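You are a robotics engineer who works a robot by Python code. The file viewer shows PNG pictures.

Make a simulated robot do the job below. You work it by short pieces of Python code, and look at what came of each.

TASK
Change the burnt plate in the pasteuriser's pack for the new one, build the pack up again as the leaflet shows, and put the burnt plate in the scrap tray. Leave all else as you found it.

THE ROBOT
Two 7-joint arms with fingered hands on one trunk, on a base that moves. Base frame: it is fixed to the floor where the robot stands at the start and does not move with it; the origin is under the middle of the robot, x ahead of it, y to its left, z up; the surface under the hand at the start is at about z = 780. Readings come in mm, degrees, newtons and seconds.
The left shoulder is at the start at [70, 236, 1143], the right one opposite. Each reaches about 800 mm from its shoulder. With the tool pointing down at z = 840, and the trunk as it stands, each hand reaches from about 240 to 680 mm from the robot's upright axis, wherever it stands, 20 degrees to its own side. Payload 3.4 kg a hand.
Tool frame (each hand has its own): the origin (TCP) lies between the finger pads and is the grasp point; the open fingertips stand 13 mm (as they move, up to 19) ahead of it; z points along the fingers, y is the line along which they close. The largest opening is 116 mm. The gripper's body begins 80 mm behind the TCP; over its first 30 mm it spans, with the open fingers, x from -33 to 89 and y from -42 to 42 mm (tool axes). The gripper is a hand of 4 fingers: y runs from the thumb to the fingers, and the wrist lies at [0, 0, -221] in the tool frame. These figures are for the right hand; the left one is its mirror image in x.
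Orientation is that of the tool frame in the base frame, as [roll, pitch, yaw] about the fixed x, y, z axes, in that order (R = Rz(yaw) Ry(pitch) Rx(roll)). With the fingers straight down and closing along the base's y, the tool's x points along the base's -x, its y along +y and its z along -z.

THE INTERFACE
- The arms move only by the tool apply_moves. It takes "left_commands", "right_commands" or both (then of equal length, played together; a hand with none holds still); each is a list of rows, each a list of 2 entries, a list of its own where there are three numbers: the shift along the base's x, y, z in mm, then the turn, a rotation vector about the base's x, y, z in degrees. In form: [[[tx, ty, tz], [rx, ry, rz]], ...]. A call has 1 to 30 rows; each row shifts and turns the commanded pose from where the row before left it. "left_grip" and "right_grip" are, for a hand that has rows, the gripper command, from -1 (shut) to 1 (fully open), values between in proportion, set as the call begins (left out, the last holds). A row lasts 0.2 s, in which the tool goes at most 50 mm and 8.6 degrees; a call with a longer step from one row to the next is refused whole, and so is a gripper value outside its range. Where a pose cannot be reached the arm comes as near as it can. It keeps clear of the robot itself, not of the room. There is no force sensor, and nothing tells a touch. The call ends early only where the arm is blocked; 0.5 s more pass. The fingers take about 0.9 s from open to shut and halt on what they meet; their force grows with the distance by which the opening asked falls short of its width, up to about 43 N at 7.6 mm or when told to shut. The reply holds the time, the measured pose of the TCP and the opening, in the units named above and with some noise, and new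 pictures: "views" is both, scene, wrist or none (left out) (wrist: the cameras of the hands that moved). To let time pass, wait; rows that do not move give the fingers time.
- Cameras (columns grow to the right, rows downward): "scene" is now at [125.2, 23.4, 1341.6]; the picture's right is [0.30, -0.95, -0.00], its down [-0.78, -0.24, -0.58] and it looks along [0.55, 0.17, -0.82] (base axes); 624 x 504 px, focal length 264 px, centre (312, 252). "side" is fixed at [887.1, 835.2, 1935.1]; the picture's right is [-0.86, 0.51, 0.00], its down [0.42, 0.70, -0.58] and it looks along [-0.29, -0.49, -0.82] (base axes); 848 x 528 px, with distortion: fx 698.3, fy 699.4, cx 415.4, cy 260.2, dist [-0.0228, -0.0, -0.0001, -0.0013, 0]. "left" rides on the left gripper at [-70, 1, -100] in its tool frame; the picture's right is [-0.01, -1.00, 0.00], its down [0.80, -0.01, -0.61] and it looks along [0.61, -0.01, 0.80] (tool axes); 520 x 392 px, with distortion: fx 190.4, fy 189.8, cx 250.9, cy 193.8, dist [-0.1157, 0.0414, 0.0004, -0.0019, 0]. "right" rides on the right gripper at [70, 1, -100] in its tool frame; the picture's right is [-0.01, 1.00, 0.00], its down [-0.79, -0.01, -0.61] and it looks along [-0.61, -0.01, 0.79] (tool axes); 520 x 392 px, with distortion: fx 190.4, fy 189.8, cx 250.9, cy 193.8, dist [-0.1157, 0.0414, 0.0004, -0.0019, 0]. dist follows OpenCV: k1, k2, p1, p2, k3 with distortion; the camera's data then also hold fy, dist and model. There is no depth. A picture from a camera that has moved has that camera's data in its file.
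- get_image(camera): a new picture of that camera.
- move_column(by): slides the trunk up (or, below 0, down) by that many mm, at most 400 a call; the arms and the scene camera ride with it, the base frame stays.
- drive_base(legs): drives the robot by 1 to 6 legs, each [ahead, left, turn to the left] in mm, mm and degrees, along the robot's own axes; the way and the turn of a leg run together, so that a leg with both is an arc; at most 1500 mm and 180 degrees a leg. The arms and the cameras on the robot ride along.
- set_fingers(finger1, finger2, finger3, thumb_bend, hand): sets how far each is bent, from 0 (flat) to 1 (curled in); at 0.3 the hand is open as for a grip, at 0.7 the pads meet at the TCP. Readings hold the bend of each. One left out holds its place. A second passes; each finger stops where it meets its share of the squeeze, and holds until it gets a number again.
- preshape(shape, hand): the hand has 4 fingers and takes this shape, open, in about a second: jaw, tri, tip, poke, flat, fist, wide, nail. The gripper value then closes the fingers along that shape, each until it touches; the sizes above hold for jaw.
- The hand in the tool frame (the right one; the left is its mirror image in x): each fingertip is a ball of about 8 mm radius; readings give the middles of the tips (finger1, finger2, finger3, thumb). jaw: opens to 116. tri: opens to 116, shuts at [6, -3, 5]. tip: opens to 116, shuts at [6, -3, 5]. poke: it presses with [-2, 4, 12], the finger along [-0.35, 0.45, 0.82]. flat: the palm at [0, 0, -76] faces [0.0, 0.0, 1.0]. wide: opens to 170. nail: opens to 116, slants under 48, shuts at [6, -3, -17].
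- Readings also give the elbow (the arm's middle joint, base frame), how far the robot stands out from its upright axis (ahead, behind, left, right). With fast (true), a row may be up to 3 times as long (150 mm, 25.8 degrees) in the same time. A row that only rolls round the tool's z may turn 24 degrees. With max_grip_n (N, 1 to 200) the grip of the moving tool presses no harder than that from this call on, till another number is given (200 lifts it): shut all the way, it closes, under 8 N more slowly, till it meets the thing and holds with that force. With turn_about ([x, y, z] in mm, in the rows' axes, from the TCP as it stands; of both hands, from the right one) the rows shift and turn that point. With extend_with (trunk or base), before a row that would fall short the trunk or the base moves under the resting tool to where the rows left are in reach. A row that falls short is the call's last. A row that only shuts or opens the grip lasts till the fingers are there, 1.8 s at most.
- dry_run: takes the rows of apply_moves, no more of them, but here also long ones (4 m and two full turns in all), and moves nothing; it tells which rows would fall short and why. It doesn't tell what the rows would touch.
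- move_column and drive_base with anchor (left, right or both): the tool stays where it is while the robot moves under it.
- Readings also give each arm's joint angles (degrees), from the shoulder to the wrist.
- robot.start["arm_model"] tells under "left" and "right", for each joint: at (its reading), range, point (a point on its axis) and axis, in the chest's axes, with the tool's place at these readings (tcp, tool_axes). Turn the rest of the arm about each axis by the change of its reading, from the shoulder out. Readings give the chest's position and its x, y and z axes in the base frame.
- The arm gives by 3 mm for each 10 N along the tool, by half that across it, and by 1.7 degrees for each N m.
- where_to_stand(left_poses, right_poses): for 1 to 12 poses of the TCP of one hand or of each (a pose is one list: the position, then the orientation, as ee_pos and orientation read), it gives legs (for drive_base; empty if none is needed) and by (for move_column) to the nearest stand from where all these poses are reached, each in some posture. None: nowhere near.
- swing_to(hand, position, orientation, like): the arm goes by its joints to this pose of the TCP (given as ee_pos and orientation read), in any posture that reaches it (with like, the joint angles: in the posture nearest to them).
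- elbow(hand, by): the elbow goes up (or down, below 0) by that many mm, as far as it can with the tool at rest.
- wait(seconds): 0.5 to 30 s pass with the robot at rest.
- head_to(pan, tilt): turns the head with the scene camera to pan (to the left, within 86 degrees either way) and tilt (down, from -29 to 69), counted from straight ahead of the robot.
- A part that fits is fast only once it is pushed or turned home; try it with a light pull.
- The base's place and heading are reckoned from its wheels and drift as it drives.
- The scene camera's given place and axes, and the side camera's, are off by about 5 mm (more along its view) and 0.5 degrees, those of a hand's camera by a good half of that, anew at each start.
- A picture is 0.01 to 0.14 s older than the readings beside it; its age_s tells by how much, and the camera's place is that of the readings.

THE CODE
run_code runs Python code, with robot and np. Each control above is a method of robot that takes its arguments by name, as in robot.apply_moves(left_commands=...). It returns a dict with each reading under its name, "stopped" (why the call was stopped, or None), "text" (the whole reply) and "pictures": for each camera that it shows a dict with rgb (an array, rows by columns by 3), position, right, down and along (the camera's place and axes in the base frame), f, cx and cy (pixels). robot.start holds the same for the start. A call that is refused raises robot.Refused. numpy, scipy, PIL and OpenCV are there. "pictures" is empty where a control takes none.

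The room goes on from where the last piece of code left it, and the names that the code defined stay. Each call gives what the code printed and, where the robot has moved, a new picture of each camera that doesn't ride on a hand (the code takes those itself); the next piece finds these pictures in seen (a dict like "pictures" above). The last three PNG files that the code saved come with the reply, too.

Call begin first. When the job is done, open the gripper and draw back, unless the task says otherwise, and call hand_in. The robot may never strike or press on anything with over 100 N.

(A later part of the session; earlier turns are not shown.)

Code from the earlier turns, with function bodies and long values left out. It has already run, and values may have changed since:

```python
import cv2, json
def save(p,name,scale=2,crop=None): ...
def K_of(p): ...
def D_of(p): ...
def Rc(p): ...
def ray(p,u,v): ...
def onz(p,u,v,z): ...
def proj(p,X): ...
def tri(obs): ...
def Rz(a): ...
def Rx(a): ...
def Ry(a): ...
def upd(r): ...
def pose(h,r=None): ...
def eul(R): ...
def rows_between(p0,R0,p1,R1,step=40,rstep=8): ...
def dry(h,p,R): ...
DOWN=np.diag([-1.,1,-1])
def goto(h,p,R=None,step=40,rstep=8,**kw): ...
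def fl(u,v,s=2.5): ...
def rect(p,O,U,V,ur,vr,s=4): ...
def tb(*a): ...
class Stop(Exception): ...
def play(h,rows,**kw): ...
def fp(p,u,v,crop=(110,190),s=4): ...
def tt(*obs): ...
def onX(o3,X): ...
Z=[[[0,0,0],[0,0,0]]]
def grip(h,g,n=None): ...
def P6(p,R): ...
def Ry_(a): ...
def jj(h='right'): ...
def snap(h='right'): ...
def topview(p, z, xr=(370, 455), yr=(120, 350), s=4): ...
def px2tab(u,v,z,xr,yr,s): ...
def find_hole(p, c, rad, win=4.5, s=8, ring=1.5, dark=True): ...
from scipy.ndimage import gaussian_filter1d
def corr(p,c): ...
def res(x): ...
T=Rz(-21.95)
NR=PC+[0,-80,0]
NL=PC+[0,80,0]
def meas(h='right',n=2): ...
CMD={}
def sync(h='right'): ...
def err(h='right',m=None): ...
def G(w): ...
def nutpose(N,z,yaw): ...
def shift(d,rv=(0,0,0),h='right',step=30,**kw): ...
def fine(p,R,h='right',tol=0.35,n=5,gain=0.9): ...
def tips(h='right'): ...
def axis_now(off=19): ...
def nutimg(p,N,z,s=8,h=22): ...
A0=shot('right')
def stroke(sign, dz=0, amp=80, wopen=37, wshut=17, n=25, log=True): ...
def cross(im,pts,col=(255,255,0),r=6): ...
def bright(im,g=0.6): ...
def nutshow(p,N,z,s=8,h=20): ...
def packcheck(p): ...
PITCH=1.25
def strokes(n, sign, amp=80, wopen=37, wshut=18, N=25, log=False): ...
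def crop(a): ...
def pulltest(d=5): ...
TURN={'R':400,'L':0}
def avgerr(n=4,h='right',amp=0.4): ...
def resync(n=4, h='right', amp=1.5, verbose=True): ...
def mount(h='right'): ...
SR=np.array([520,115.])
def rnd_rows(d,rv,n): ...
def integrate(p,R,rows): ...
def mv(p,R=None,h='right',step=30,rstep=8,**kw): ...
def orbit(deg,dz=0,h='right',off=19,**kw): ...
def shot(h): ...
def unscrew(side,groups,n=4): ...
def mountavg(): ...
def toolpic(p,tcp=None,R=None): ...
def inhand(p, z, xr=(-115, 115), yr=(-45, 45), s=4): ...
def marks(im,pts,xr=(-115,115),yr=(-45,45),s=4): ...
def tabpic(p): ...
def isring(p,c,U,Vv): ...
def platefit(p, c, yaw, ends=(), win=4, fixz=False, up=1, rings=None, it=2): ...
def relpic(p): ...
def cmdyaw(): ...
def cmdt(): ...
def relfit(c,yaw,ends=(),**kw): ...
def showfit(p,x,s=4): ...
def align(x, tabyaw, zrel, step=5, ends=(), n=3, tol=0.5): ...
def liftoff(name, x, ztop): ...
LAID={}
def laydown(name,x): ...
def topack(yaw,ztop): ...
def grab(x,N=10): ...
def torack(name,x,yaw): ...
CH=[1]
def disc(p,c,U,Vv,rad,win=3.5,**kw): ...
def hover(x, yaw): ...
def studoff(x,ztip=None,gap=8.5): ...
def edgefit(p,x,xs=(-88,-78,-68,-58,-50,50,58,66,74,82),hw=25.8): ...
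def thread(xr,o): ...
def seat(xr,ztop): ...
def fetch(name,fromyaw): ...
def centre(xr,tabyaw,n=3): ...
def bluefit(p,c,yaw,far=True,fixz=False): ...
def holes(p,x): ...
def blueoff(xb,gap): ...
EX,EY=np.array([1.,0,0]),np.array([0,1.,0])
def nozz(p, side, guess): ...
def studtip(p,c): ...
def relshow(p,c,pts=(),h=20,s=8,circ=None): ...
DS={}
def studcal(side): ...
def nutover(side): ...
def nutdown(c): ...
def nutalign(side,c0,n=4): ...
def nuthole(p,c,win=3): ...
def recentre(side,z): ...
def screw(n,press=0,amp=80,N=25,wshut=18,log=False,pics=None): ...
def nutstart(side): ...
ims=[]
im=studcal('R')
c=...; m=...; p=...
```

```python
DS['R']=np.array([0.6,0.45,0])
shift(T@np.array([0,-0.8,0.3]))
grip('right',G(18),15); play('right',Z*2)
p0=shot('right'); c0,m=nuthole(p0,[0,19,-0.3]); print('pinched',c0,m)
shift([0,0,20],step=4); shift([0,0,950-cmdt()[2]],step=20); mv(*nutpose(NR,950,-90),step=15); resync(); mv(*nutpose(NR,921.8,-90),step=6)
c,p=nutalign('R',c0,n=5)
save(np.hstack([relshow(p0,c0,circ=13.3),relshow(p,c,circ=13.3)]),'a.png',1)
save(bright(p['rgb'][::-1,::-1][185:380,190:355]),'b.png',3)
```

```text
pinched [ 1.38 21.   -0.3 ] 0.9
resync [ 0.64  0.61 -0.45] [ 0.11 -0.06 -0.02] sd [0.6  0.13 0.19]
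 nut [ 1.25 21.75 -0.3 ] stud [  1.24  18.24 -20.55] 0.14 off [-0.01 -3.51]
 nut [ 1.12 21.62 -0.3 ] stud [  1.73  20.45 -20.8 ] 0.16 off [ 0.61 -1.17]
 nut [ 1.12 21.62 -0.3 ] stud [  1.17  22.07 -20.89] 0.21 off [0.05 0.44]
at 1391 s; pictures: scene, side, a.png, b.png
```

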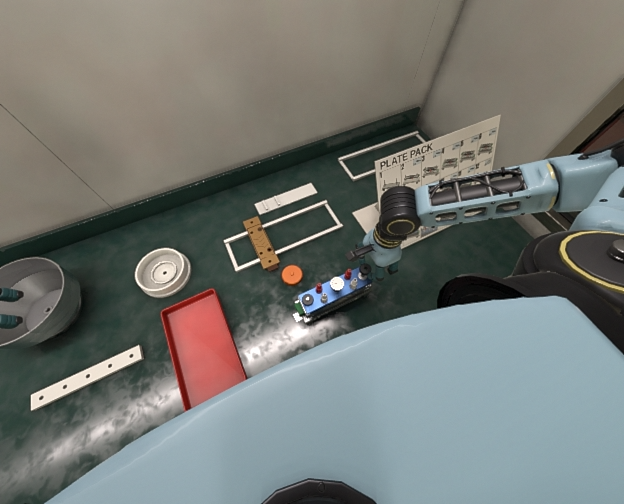

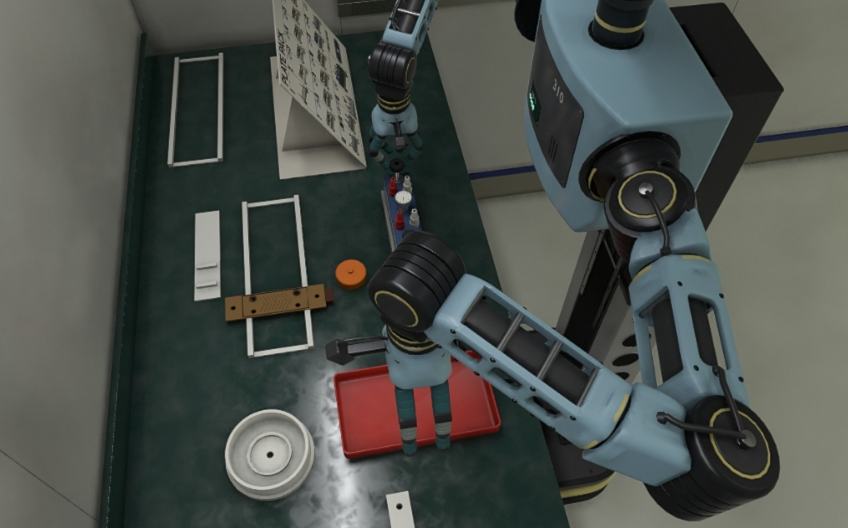

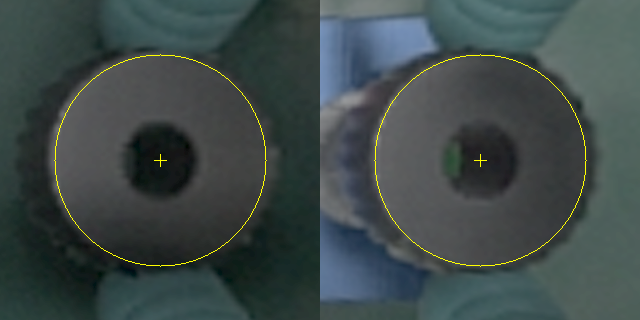

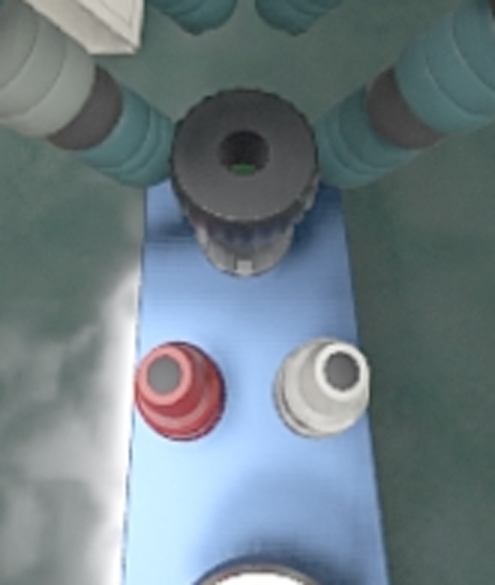

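```python
shift(T@np.array([0,1.0,0]))
save(nutdown(c),'b.png',1)
```

```text
down 916.8 [-0.76 -0.85 -0.67] [ 1.12 21.88 -0.3 ]
 down 912.8 [-1.31  0.23  0.73] [ 1.  21.5 -0.3]
 down 907.8 [-0.12  0.49 -1.27] [ 1.38 21.5  -0.3 ]
at 1396 s; pictures: scene, side, b.png
```

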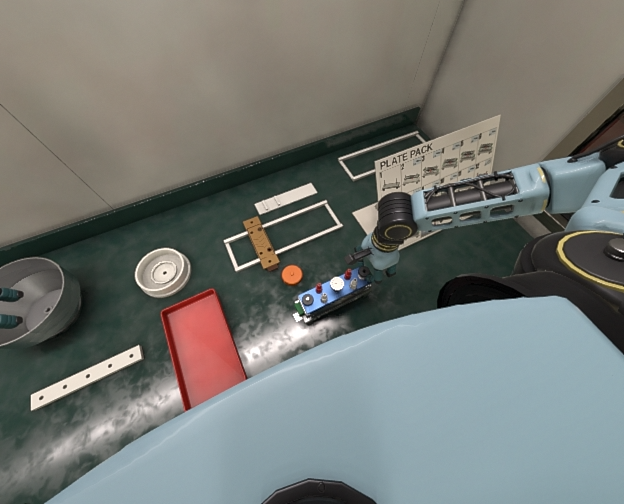

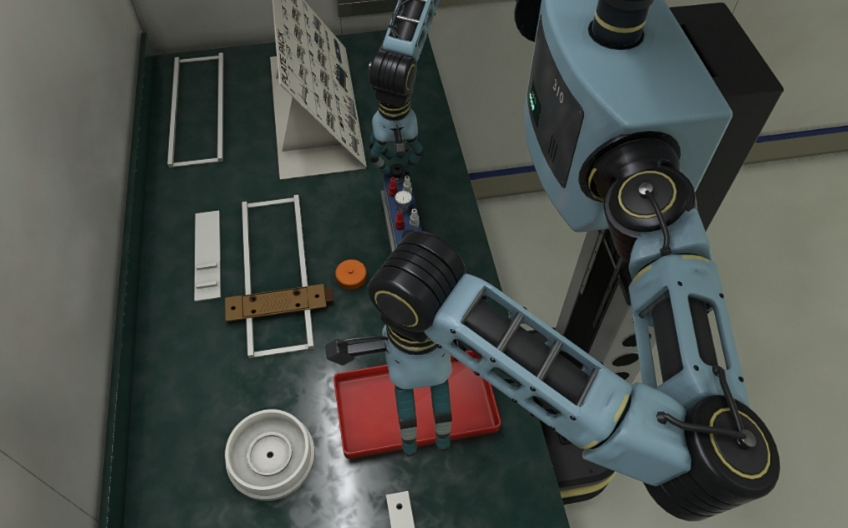

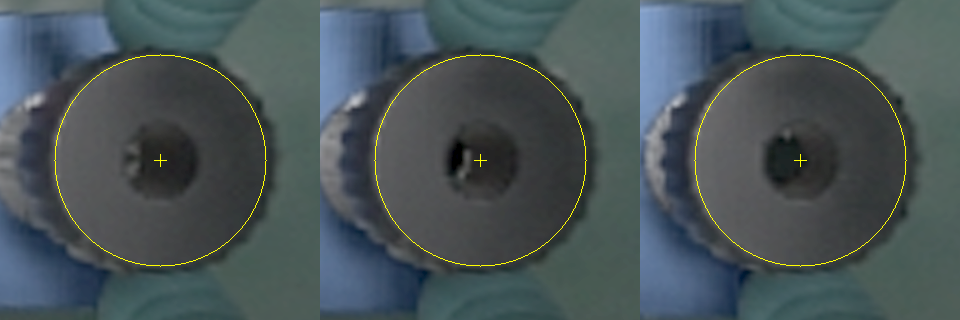

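```python
for z in (904,901.5):
    shift([0,0,z-cmdt()[2]],step=1); print(z,err()[0])
a=shot('right'); grip('right',G(37))
b=recentre('R',900.8); screw(4,press=1.5,log=True); TURN['R']=320
c,d,e=pulltest()
save(np.hstack([crop(x) for x in (a,b,c,d)]),'a.png',3)
```

```text
904 [-1.32  0.01 -0.77]
901.5 [-1.49  0.15 -1.08]
 recentred [0.   0.15] [409.28 140.74 900.77]
  gap 23.0 [ 18.8  19.4   4.1  19.  -19.6   4.2] err [-0.98 -0.23  1.22] [-0.56  0.34 -0.17]
  gap 20.7 [ 19.   18.4   3.7  17.8 -18.3   4.3] err [-1.65 -0.57  0.62] [-0.05  0.17 -0.07]
  gap 22.8 [ 18.8  18.9   4.6  18.3 -19.9   4. ] err [ 0.53 -0.5   0.52] [-0.11  0.1  -0.17]
  gap 23.0 [ 19.   18.2   5.6  17.9 -20.8   4.5] err [-0.31  0.39  0.82] [-0.28  0.37 -0.18]
pull err [ 0.9  -0.61 -4.08]
at 1446 s; pictures: scene, side, a.png
```

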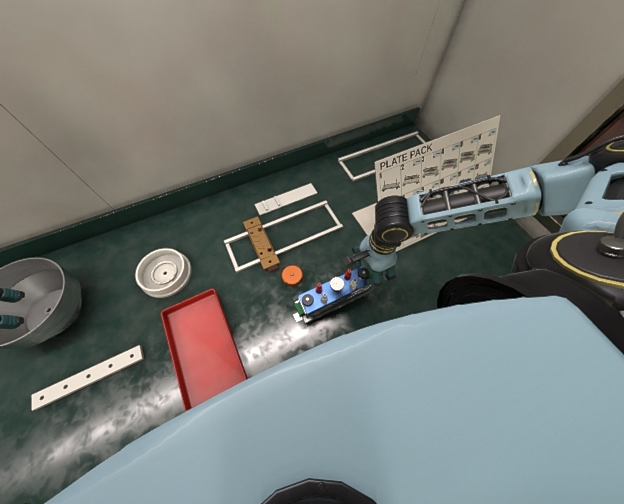

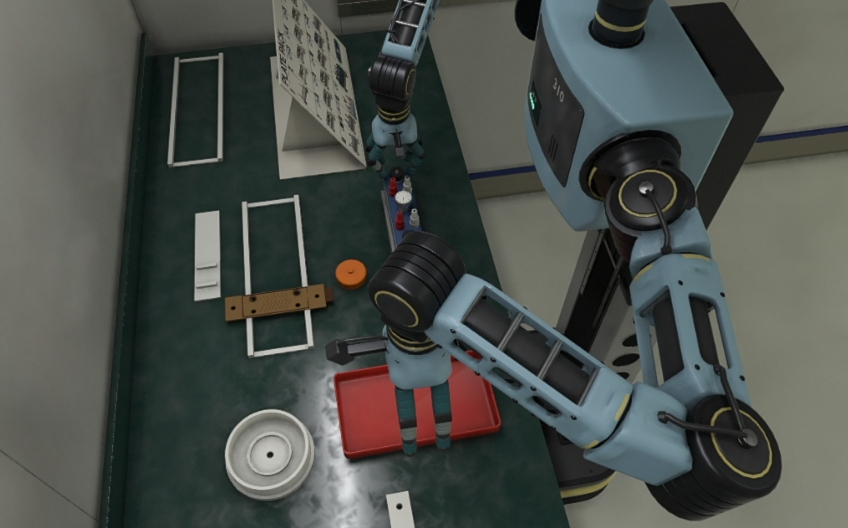

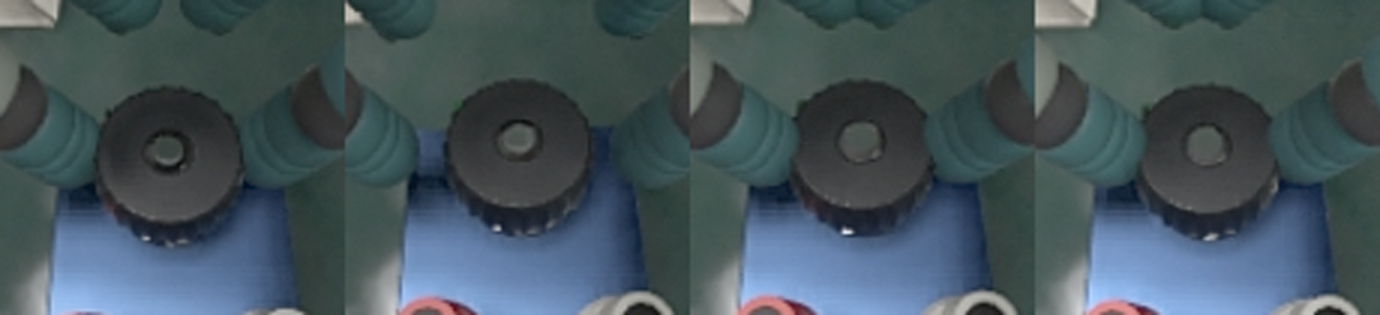

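```python
ims=[]
for n in (5,5):
    p=recentre('R',900.8-TURN['R']/360*PITCH); ims.append(crop(p)); screw(n,log=True); TURN['R']+=80*n
p=recentre('R',900.8-TURN['R']/360*PITCH); ims.append(crop(p)); print(TURN)
save(np.hstack(ims+[crop(A0)]),'a.png',3)
```

```text
recentred [0.11 0.41] [408.8  141.22 899.65]
  gap 24.1 [ 19.1  20.6   5.2  17.4 -19.5   3.6] err [-0.23 -0.3   0.55] [ 0.13  0.15 -0.1 ]
  gap 25.0 [ 18.7  20.6   4.4  18.5 -20.4   4.2] err [ 0.29 -0.15  1.05] [ 0.06  0.08 -0.1 ]
  gap 22.9 [ 19.2  20.3   5.6  19.  -18.6   3.5] err [ 1.34 -0.76  1.15] [ 0.19  0.23 -0.1 ]
  gap 23.4 [ 19.5  19.9   4.5  19.3 -19.5   3.9] err [ 1.04  0.36 -0.05] [-0.19 -0.23 -0.3 ]
  gap 22.3 [ 19.1  19.2   4.4  17.7 -19.1   4.1] err [ 1.19 -0.18 -1.35] [-0.23  0.19 -0.  ]
 recentred [ 0.06 -0.63] [408.88 140.61 898.35]
  gap 21.6 [ 18.9  19.2   3.3  18.6 -18.4   2.5] err [ 0.03  0.58 -0.45] [-0.23 -0.    0.1 ]
  gap 23.1 [ 19.3  19.1   4.   18.7 -20.    4.1] err [ 1.26  1.45 -0.85] [-0.12 -0.49 -0.1 ]
  gap 22.8 [ 19.8  20.1   4.2  18.  -18.7   3.7] err [ 0.39  0.07 -0.05] [-0.  -0.2  0.1]
  gap 23.2 [ 19.1  19.8   3.9  19.1 -19.4   3.7] err [ 0.79  0.06 -0.05] [-0.17  0.07  0.4 ]
  gap 22.6 [ 18.7  18.9   3.6  19.  -19.7   4.2] err [ 0.37  1.56 -0.65] [ 0.09 -0.4  -0.2 ]
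 recentred [-0.45  0.  ] [409.55 140.61 896.9 ]
{'R': 1120, 'L': 1160}
at 1543 s; pictures: scene, side, a.png
```

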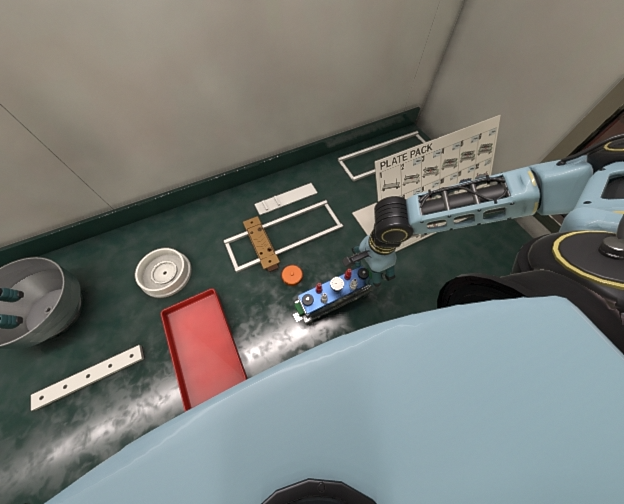

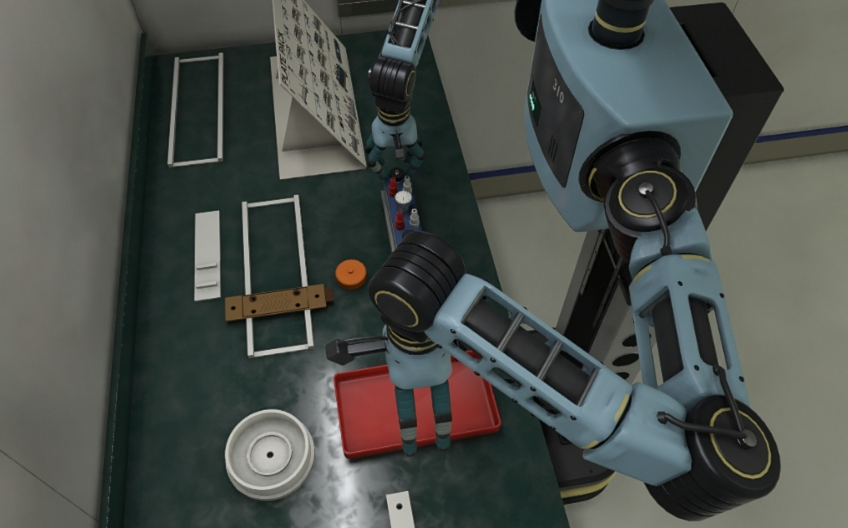

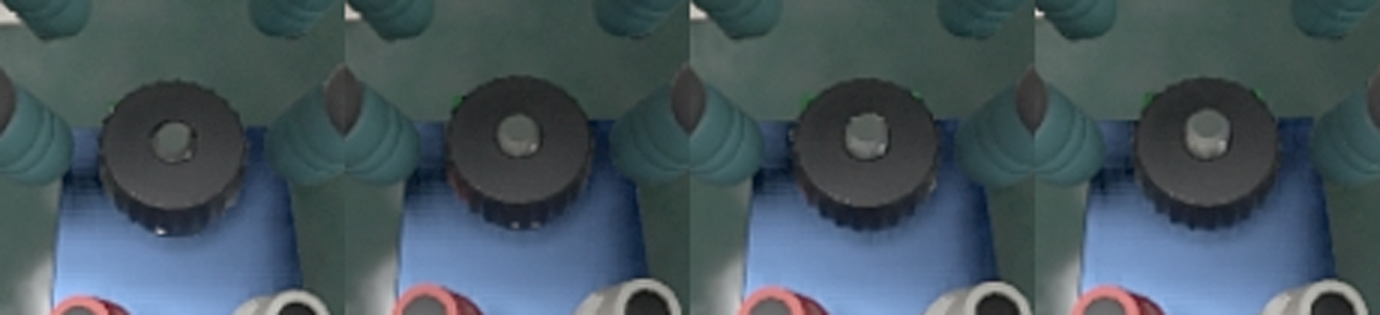

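```python
def knurl(p,ztop=0.0,ns=(24,)):
    q=toolpic(p); g=np.log(p['rgb'].astype('f4').mean(2)+5)
    # centre of the top face from the bore, in the tool frame
    th=np.radians(np.arange(-48,48,0.75)); best=None; out=[]
    P=np.array([[19.3+13.6*np.cos(th),13.6*np.sin(th),0*th+ztop+z] for z in np.arange(3,13,1.0)]).transpose(0,2,1)
    uv=proj(q,P.reshape(-1,3)).astype('f4').reshape(P.shape[0],-1,2); a=cv2.remap(g,uv[...,0],uv[...,1],cv2.INTER_CUBIC)
    a=a-gaussian_filter1d(a,12,axis=1); w=np.hanning(len(th))
    for n in ns:
        z=(a*w*np.exp(-1j*n*th)).sum(1); zz=z[np.argsort(-abs(z))[:4]]
        out.append((n,round(float(np.degrees(np.angle(z.sum()))/n),1),round(float(abs(z.sum())),1)))
    return out
print(knurl(A0,ns=(18,20,22,24,26,28,30)),knurl(p,ns=(18,20,22,24,26,28,30)))
def tighten(nmax,N=25,seg=20,nseg=4,wshut=18,stop=True):
    ims=[]; orbit(seg*nseg/2); tight=False
    for k in range(nmax):
        grip('right',G(wshut),N); play('right',Z); p=shot('right'); row=[p]; ye=[err()[1][2]]; done=0
        for j in range(nseg):
            r=orbit(-seg,-0.1 if j%4<3 else 0); done+=seg; row.append(shot('right')); ye.append(err()[1][2])
        f=np.array(r['right_fingertips'])
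        print('yaw lag',np.array(ye),'phase',[knurl(x)[0][1:] for x in row],f[[0,3]].ravel())
        ims.append(np.hstack([bright(x['rgb'][::-1,::-1][205:275,235:310],0.6) for x in row]))
        tight=ye[-1]-ye[0]>0.7
        grip('right',G(37)); last=k==nmax-1 or (tight and stop)
        orbit(done if not last else done/2)
        if last: break
    save(np.vstack(ims),'a.png',3); return k+1
TURN['R']+=80*tighten(6); print(TURN)
```

```text
[(18, 2.6, 2.5), (20, 8.9, 12.5), (22, -8.1, 29.9), (24, -7.5, 37.9), (26, 6.9, 31.1), (28, 6.3, 16.3), (30, 6.0, 3.7)] [(18, -6.5, 3.4), (20, 1.4, 11.6), (22, 1.4, 28.7), (24, 1.1, 36.2), (26, 0.8, 29.3), (28, 0.4, 14.7), (30, -0.9, 2.9)]
yaw lag [-0.03  0.07 -0.03  0.27 -0.03] phase [(-6.5, 14.6), (-4.3, 12.3), (-5.5, 14.5), (-4.9, 27.5), (-4.7, 22.2)] [ 19.5  17.7   4.1  18.4 -19.4   3.9]
yaw lag [ 0.07 -0.03  0.37  0.47  0.37] phase [(0.2, 13.0), (2.9, 9.8), (3.4, 24.8), (3.4, 22.8), (2.3, 34.8)] [ 19.   20.    4.7  17.4 -20.    5.4]
yaw lag [-0.13  0.37  0.17  0.27  0.07] phase [(-2.2, 9.6), (5.1, 16.4), (7.1, 32.6), (7.0, 41.0), (7.2, 28.6)] [ 19.6  18.9   4.5  18.7 -20.    3.5]
yaw lag [0.17 0.67 0.37 0.47 0.47] phase [(5.3, 3.1), (-1.9, 2.4), (-1.3, 7.9), (-1.0, 11.2), (-7.0, 42.1)] [ 19.   18.9   5.1  18.4 -20.4   4.5]
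yaw lag [-0.03  0.37  0.47  0.37  0.67] phase [(-4.9, 2.4), (5.9, 2.3), (3.7, 7.0), (-7.5, 3.9), (4.1, 36.3)] [ 19.2  19.    4.6  18.2 -20.3   4.7]
yaw lag [-0.23  0.17 -0.03  0.17  0.17] phase [(2.3, 14.0), (-3.9, 8.5), (-0.2, 0.6), (2.8, 1.6), (-1.4, 4.1)] [ 18.3  18.4   4.9  16.6 -19.8   5. ]
{'R': 1600, 'L': 1160}
at 1608 s; pictures: scene, side, a.png
```

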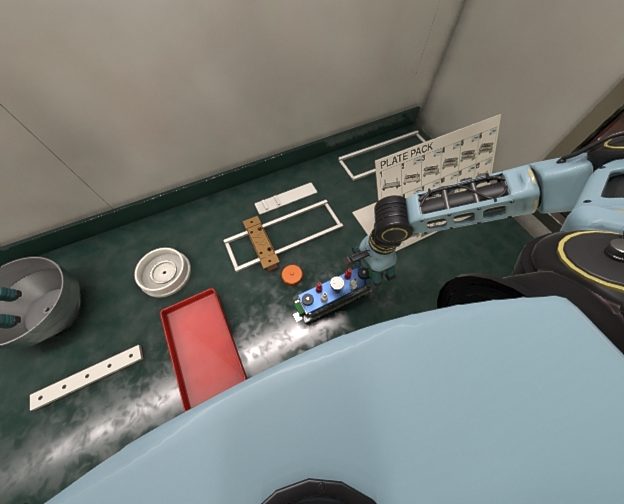

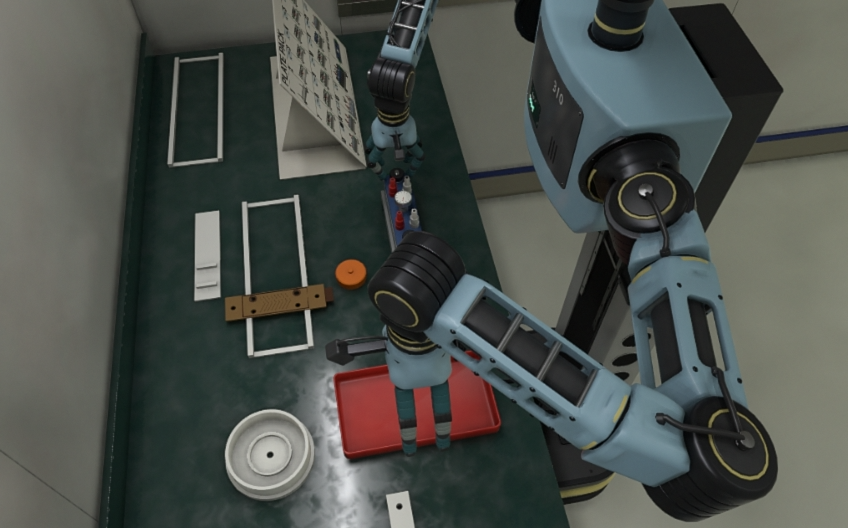

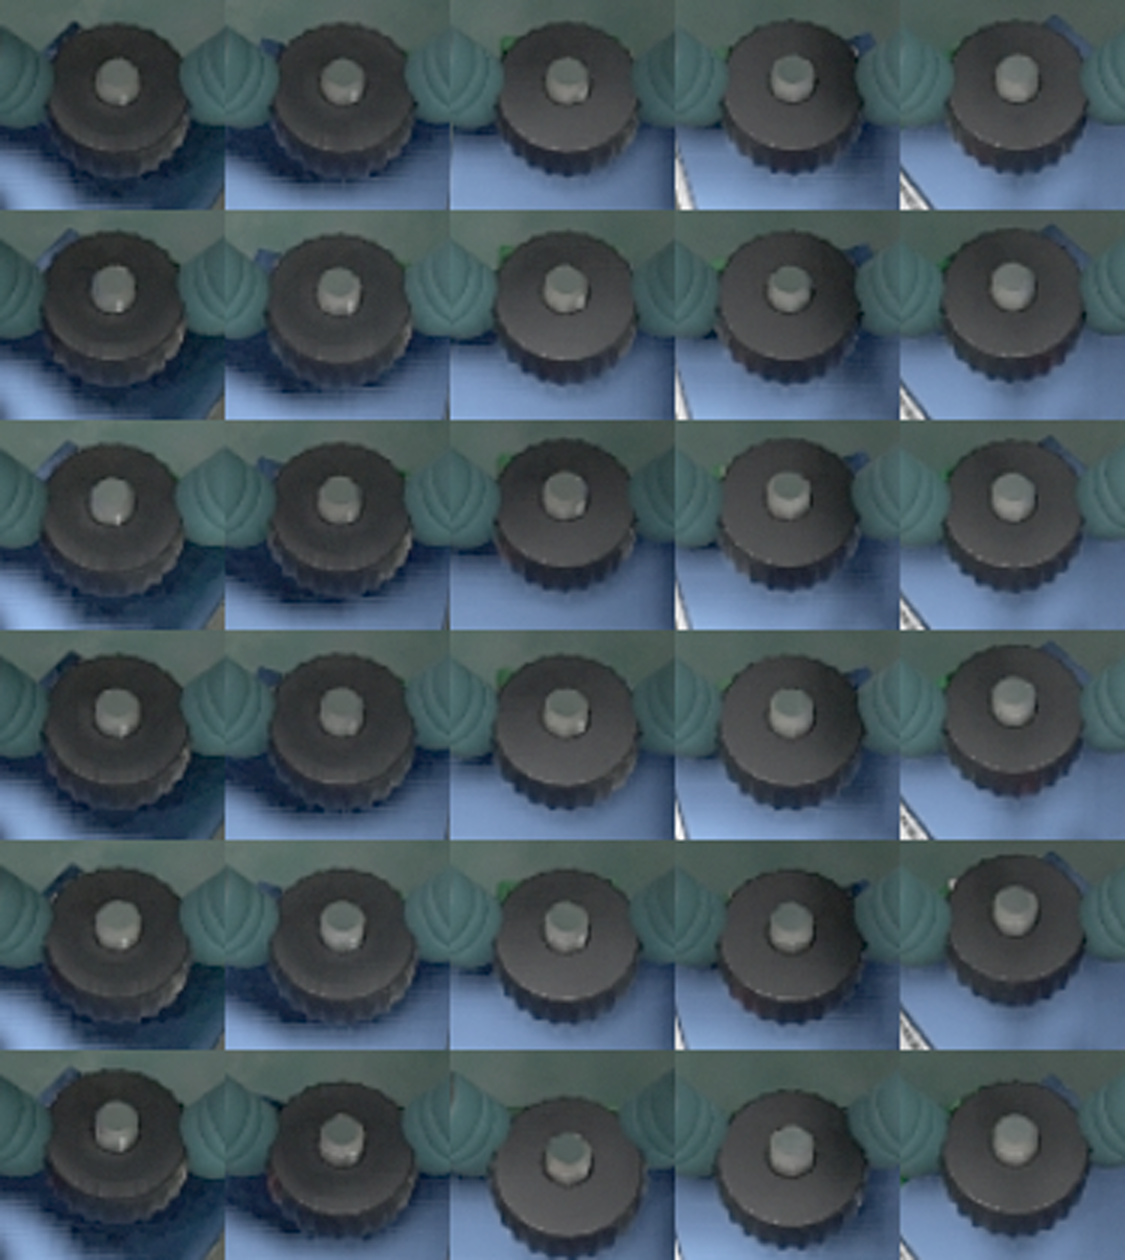

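```python
def phase(side,p=None,zc=None):
    sg=1 if side=='L' else -1
    p=p or shot('right'); zc=zc or cmdt()[2]; s,e=nozz(p,side,[0,-19*sg,901.3-zc]); s=s+DS[side]; q=relpic(p)
    g=np.log(p['rgb'].astype('f4').mean(2)+5); th=np.radians(np.arange(-50,50,0.75)-90*sg)
    P=np.array([[s[0]+13.6*np.cos(th),s[1]+13.6*np.sin(th),0*th+s[2]-z] for z in np.arange(10,20,1.0)]).transpose(0,2,1)
    uv=proj(q,P.reshape(-1,3)).astype('f4').reshape(P.shape[0],-1,2); a=cv2.remap(g,uv[...,0],uv[...,1],cv2.INTER_CUBIC)
    a=a-gaussian_filter1d(a,12,axis=1); z=(a*np.hanning(len(th))*np.exp(-1j*24*th)).sum()
    im=bright(rect(q,s-[0,0,6],-EY,EX,(-22,22),(-18,18),7),0.6)
    return round(float(-np.degrees(np.angle(z))/24),1),round(float(abs(z)),1),im
def nip(side,n=3,N=40,amp=22.5):
    recentre(side,895.3); ph=phase(side); ims=[ph[2]]; print('phase',ph[:2])
    for k in range(n):
        orbit(amp/2); grip('right',-1,N); play('right',Z*3); y0=err()[1][2]
        orbit(-amp); y1=err()[1][2]; grip('right',G(37)); orbit(amp/2)
        ph=phase(side); ims.append(ph[2]); print(' lag',round(y1-y0,2),'phase',ph[:2])
        recentre(side,895.3)
    return ims
ims=nip('R')
sv=CMD['right']; CMD['right']=(sv[0],Ry_(-90)); o=phase('R',A0,895.5); CMD['right']=sv; print('as found',o[:2])
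save(np.hstack(ims+[o[2]]),'a.png',1)
```

```text
recentred [0.36 0.4 ] [409.54 140.52 895.32]
phase (-3.2, 51.2)
 lag 0.3 phase (-4.3, 43.4)
 recentred [-0.36  0.22] [410.01 139.28 895.32]
 lag 1.2 phase (-3.5, 42.5)
 recentred [-0.59 -0.19] [410.79 140.81 895.35]
 lag 1.6 phase (-3.5, 48.0)
 recentred [-0.11 -0.02] [410.68 141.03 895.3 ]
as found (-3.3, 43.9)
at 1640 s; pictures: scene, side, a.png
```

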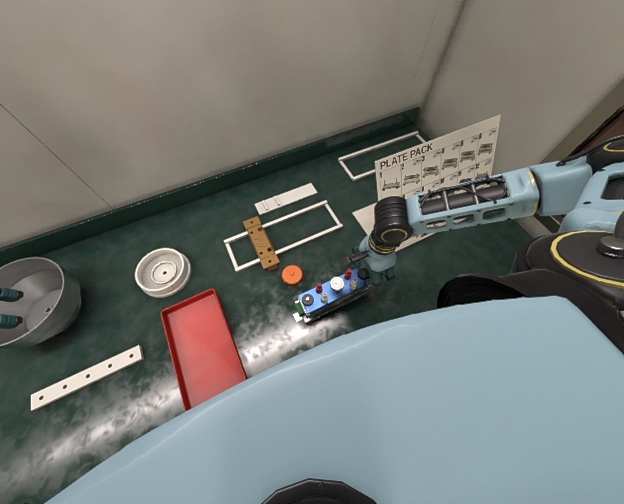

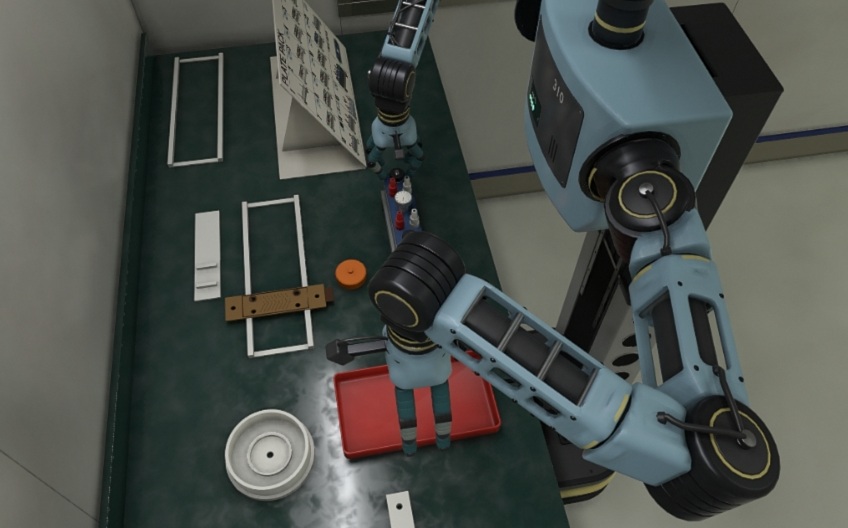

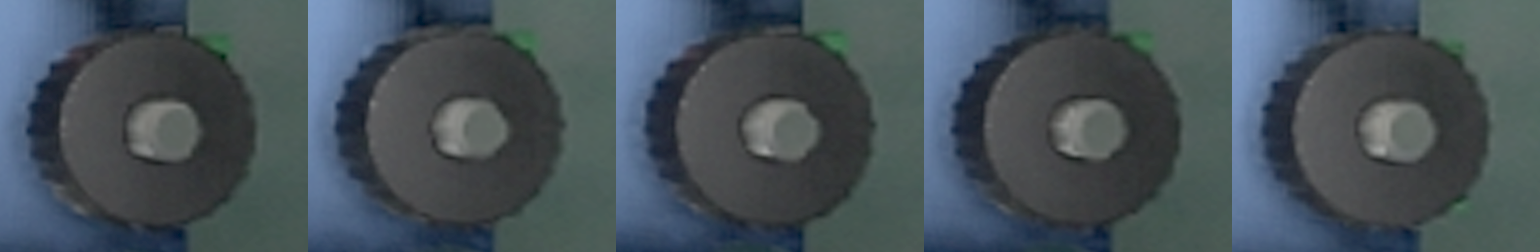

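```python
grip('right',G(40)); shift([0,0,960-cmdt()[2]],step=12); mv(tb(430,240,960),Ry_(0)); mv(*nutpose(NL,960,90)); resync(); mv(*nutpose(NL+[-2,-1,0],915,90),step=12)
recentre('L',912); recentre('L',896.7)
screw(3,log=True); TURN['L']+=240
ims=nip('L',n=4,N=35,amp=37.5)
save(np.hstack(ims),'a.png',1)
```

```text
resync [-0.86  0.41  1.08] [-0.18 -0.19  0.1 ] sd [0.46 0.48 0.37]
 recentred [ 0.51 -0.12] [407.09 337.21 912.05]
 recentred [ 0.62 -0.11] [405.7  336.76 896.75]
  gap 23.3 [ 19.   19.    3.6  17.7 -20.3   3.3] err [-1.43  0.61 -1.25] [-0.38  0.32 -0.3 ]
  gap 23.5 [ 19.4  19.4   5.2  18.3 -20.1   4.3] err [ 0.17  0.24 -1.25] [-0.45  0.25 -0.2 ]
  gap 21.2 [ 18.8  18.1   3.6  18.3 -19.1   3.3] err [-1.9  -0.65  0.15] [-0.11  0.49  0.2 ]
 recentred [-0.2   0.93] [405.86 337.77 895.32]
phase (-0.3, 31.7)
 lag 0.6 phase (0.0, 36.1)
 recentred [ 0.53 -0.35] [406.84 337.28 895.32]
 lag 0.7 phase (1.1, 31.4)
 recentred [-0.35 -0.09] [406.84 337.62 895.35]
 lag 0.2 phase (6.8, 34.1)
 recentred [-0.28  0.44] [407.08 337.69 895.27]
 lag 0.4 phase (-7.1, 31.0)
 recentred [-0.55  0.29] [406.65 336.9  895.27]
at 1727 s; pictures: scene, side, a.png
```

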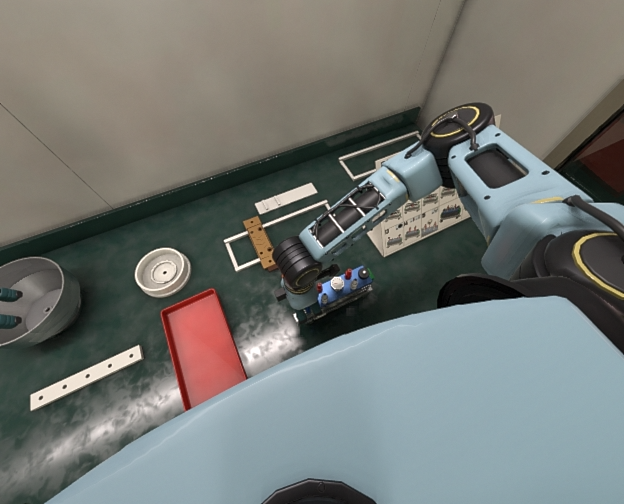

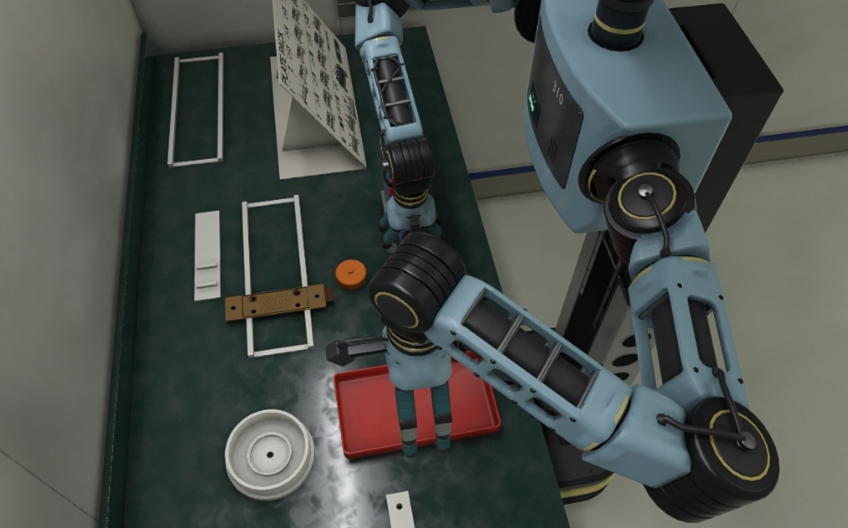

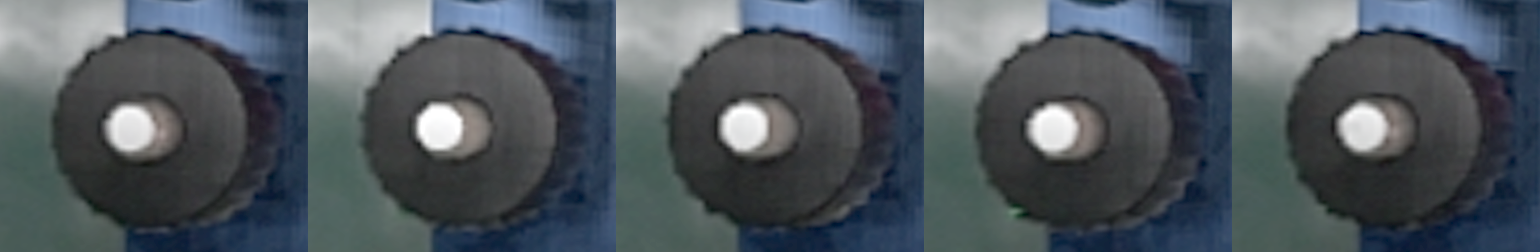

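```python
def nip(side,amps,N=40):
    recentre(side,895.3); ph=phase(side); ims=[ph[2]]; print('phase',ph[:2])
    for amp in amps:
        orbit(amp/2); grip('right',-1,N); play('right',Z*3); y0=err()[1][2]
        orbit(-amp); y1=err()[1][2]; grip('right',G(37)); orbit(amp/2)
        recentre(side,895.3)
        ph=phase(side); ims.append(ph[2]); print(' amp',amp,'lag',round(y1-y0,2),'phase',ph[:2])
    return ims
ims=nip('L',(42,27,24,12))
save(np.hstack(ims),'a.png',1)
```

```text
recentred [-0.11  0.33] [407.36 337.54 895.27]
phase (-7.4, 33.6)
 recentred [-0.16  0.19] [406.71 337.2  895.27]
 amp 42 lag 0.5 phase (-7.5, 34.3)
 recentred [-0.27  0.39] [406.76 338.56 895.27]
 amp 27 lag 1.3 phase (7.2, 31.3)
 recentred [ 0.21 -0.51] [406.25 336.42 895.3 ]
 amp 24 lag 1.1 phase (-7.4, 35.0)
 recentred [-0.04  0.24] [406.15 338.05 895.32]
 amp 12 lag 0.5 phase (-7.4, 33.7)
at 1767 s; pictures: scene, side, a.png
```

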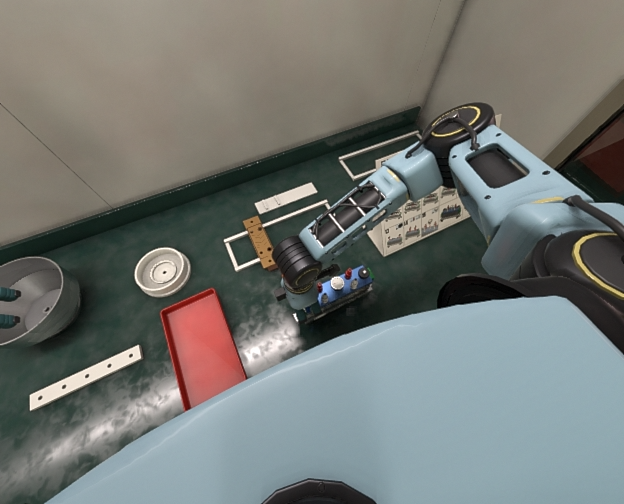

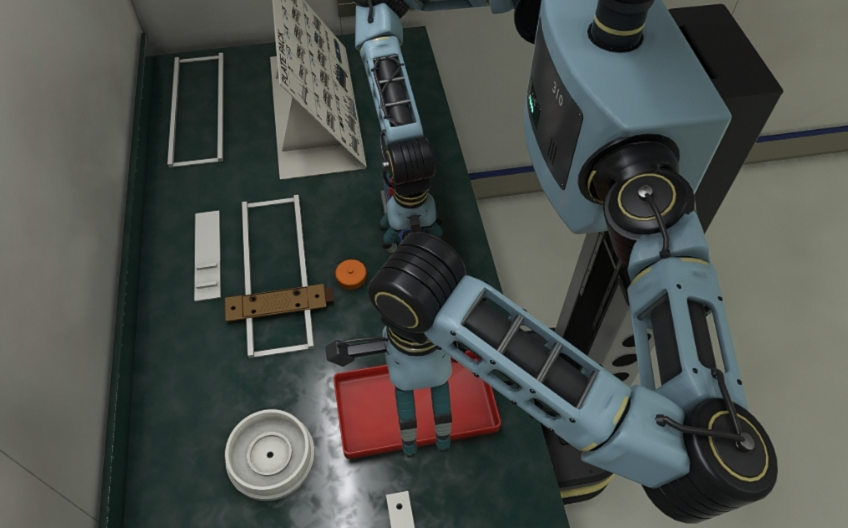

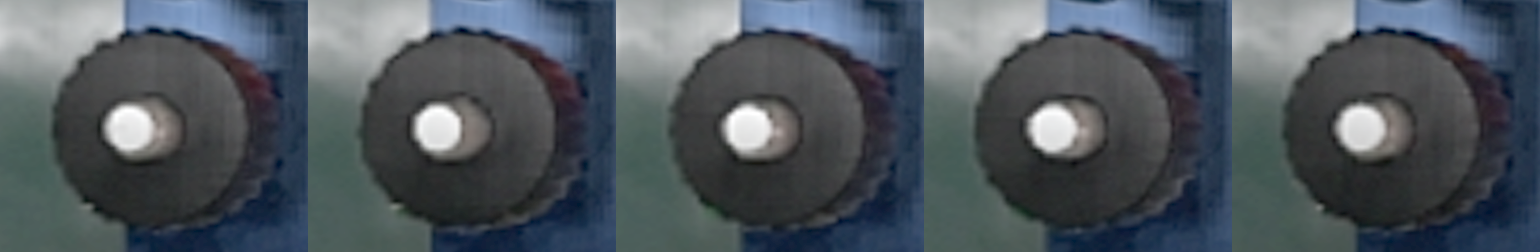

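```python
grip('right',G(40)); shift([0,0,960-cmdt()[2]],step=12); mv(tb(430,240,960),Ry_(0)); mv(*nutpose(NR,960,-90)); resync(); mv(*nutpose(NR+[1,-1,0],915,-90),step=12)
recentre('R',912)
ims=nip('R',(28,14,19))
save(np.hstack(ims),'a.png',1)
```

```text
resync [-0.43 -0.68 -0.37] [-0.01  0.16  0.2 ] sd [0.41 0.41 0.44]
 recentred [-0.54 -0.17] [409.56 140.72 912.05]
 recentred [ 0.12 -0.2 ] [409.71 141.83 895.35]
phase (-2.9, 44.4)
 recentred [0.47 0.46] [409.86 140.98 895.27]
 amp 28 lag 0.3 phase (-3.1, 50.2)
 recentred [0.49 0.61] [409.17 139.83 895.35]
 amp 14 lag 1.0 phase (-3.5, 54.0)
 recentred [-0.02  0.77] [409.45 140.19 895.32]
 amp 19 lag 1.3 phase (-3.3, 45.3)
at 1816 s; pictures: scene, side, a.png
```

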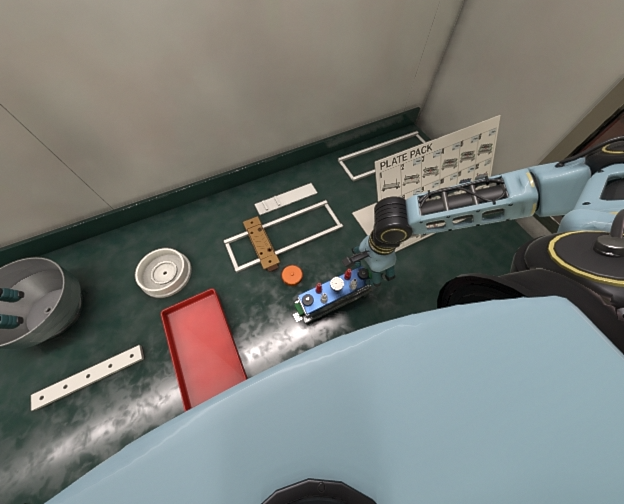

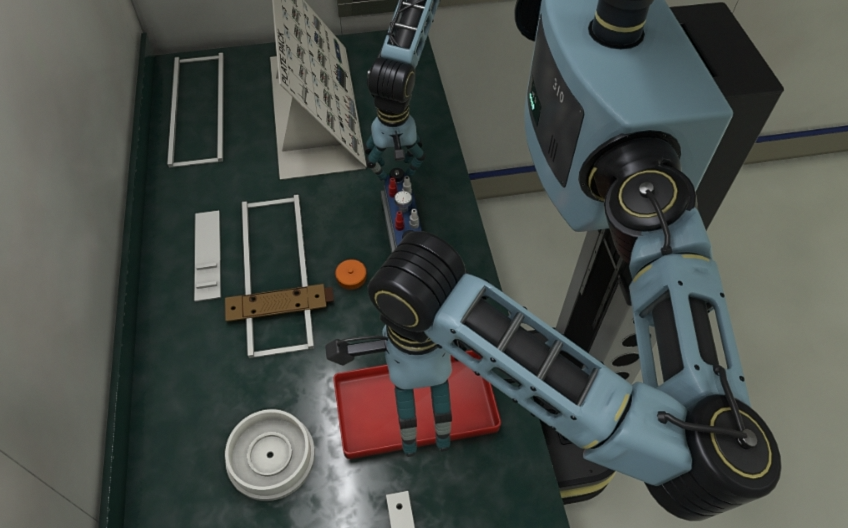

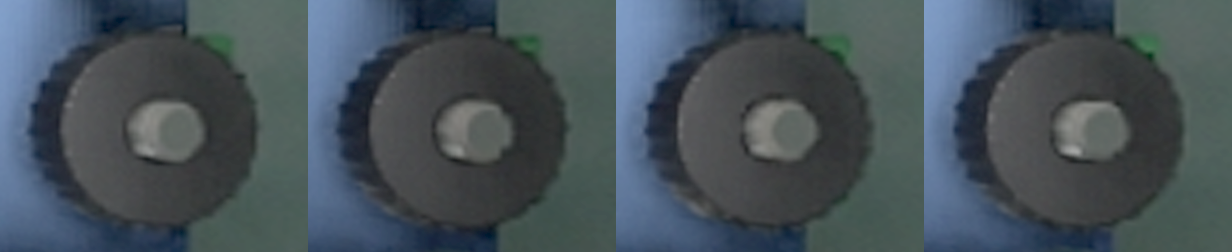

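```python
grip('right',G(40)); shift([0,0,960-cmdt()[2]],step=12); mv(tb(430,240,960),Ry_(0),right_grip=1)
sync('left'); print(T.T@CMD['left'][0],dry('left',tb(420,930,1190),CMD['left'][1])[:100])
mv(tb(420,930,1190),h='left')
mv(tb(440,450,950)); 
r=upd(robot.move_column(by=-40,anchor='right')); print(r['stopped'],r['chest position']); resync()
print(dry('right',tb(320,600,880),T@Ry(-10)@DOWN)[:300])
print(dry('right',tb(440,605,800),Ry_(0))[:300])
r=upd(robot.head_to(pan=35,tilt=50))
```

```text
[ 465.77  764.02 1197.53] every row is in reach
left fingertips at the last pose, as now bent (base frame): [[780.0, 760.0, 11
None [264.1, 352.2, 1280.6]
resync [ 1.1   0.09 -0.27] [0.15 0.22 0.1 ] sd [0.44 0.82 0.48]
right hand would fall short: row 6 (row 6: the arm would meet the robot's body; short by 14.0 mm and 1.0 degrees; no clear posture reaches the last pose from here; it does with the base 0.0 mm ahead and 100.0 to the left; it does with the tool turned by [6.0, 14.0, 0.0] degrees about the base axes; 
right hand would fall short: row 6 (row 6: the arm would meet the robot's body; short by 27.0 mm and 0.0 degrees; the last pose is in reach with the trunk moved by -100.0 mm; with extend_with the robot looks for a place from which the rows are in reach)
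right fingertips at the last pose, as now bent
at 1832 s; pictures: scene, side
```

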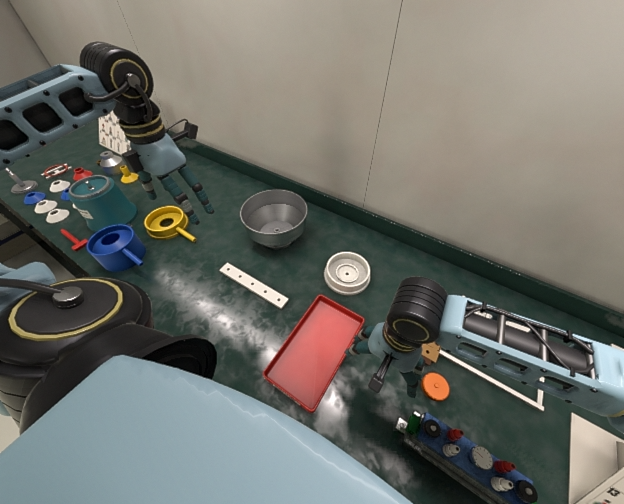

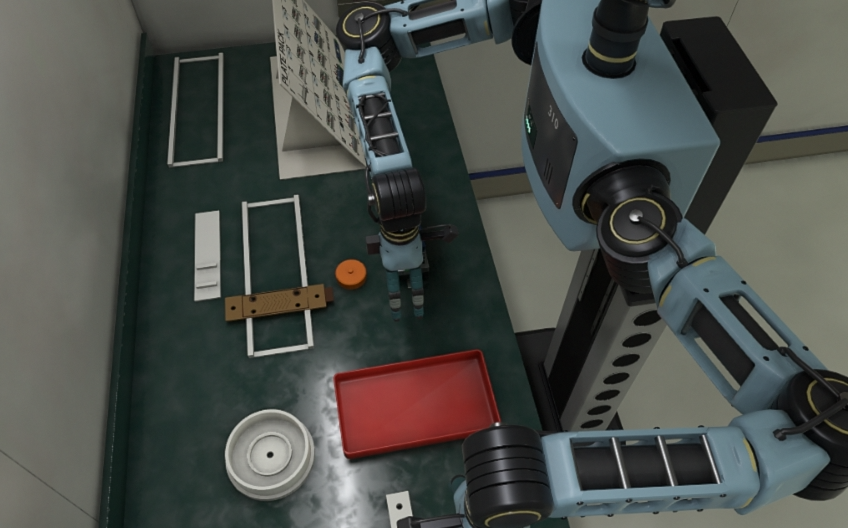

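```python
upd(robot.head_to(pan=0,tilt=55))
r=upd(robot.move_column(by=-40,anchor='right')); print(r['stopped'],r['chest position']); resync()
CH[0]=1; L=LAID['burnt']
mv(tb(L[0],L[1],880),Ry_(0),right_grip=G(62)); resync(); mv(tb(L[0],L[1],822),step=12)
x,e,p=relfit([0,0,-26],L[3]); print('found',x,e,x[:3]+cmdt())
if e>1.5: save(showfit(p,x),'b.png',1); raise Stop('bad fit')
xn,im=grab(x,N=12); save(im,'a.png',1)
```

```text
None [264.2, 352.6, 1241.9]
resync [-0.45 -0.56  0.67] [0. 0. 0.] sd [0.4  0.6  0.54]
resync [ 0.15 -0.37 -2.5 ] [0.05 0.17 0.  ] sd [0.27 0.35 0.48]
found [ -1.37  -0.12 -27.17 179.75] 0.21 [674.74 361.31 794.86]
  align [ -1.11   0.    -4.34 179.92] 0.31 cmd [674.75 361.31 798.52] -0.25
  align [ -0.12  -0.3   -3.6  179.97] 0.28 cmd [673.68 361.31 797.92] -0.05
46.8 [[18.9, 32.9, 5.1], [-18.8, 31.9, 3.6], [-19.1, -31.3, 4.0], [17.8, -31.0, 3.8]]
[  0.4    0.95  -2.93 179.49] 0.31
[  0.45   0.96  -3.12 179.51] 0.24 (array([ 1.02, -0.67,  0.48]), array([-0.1, -0.1, -0.2])) 46.8
at 1848 s; pictures: scene, side, a.png
```

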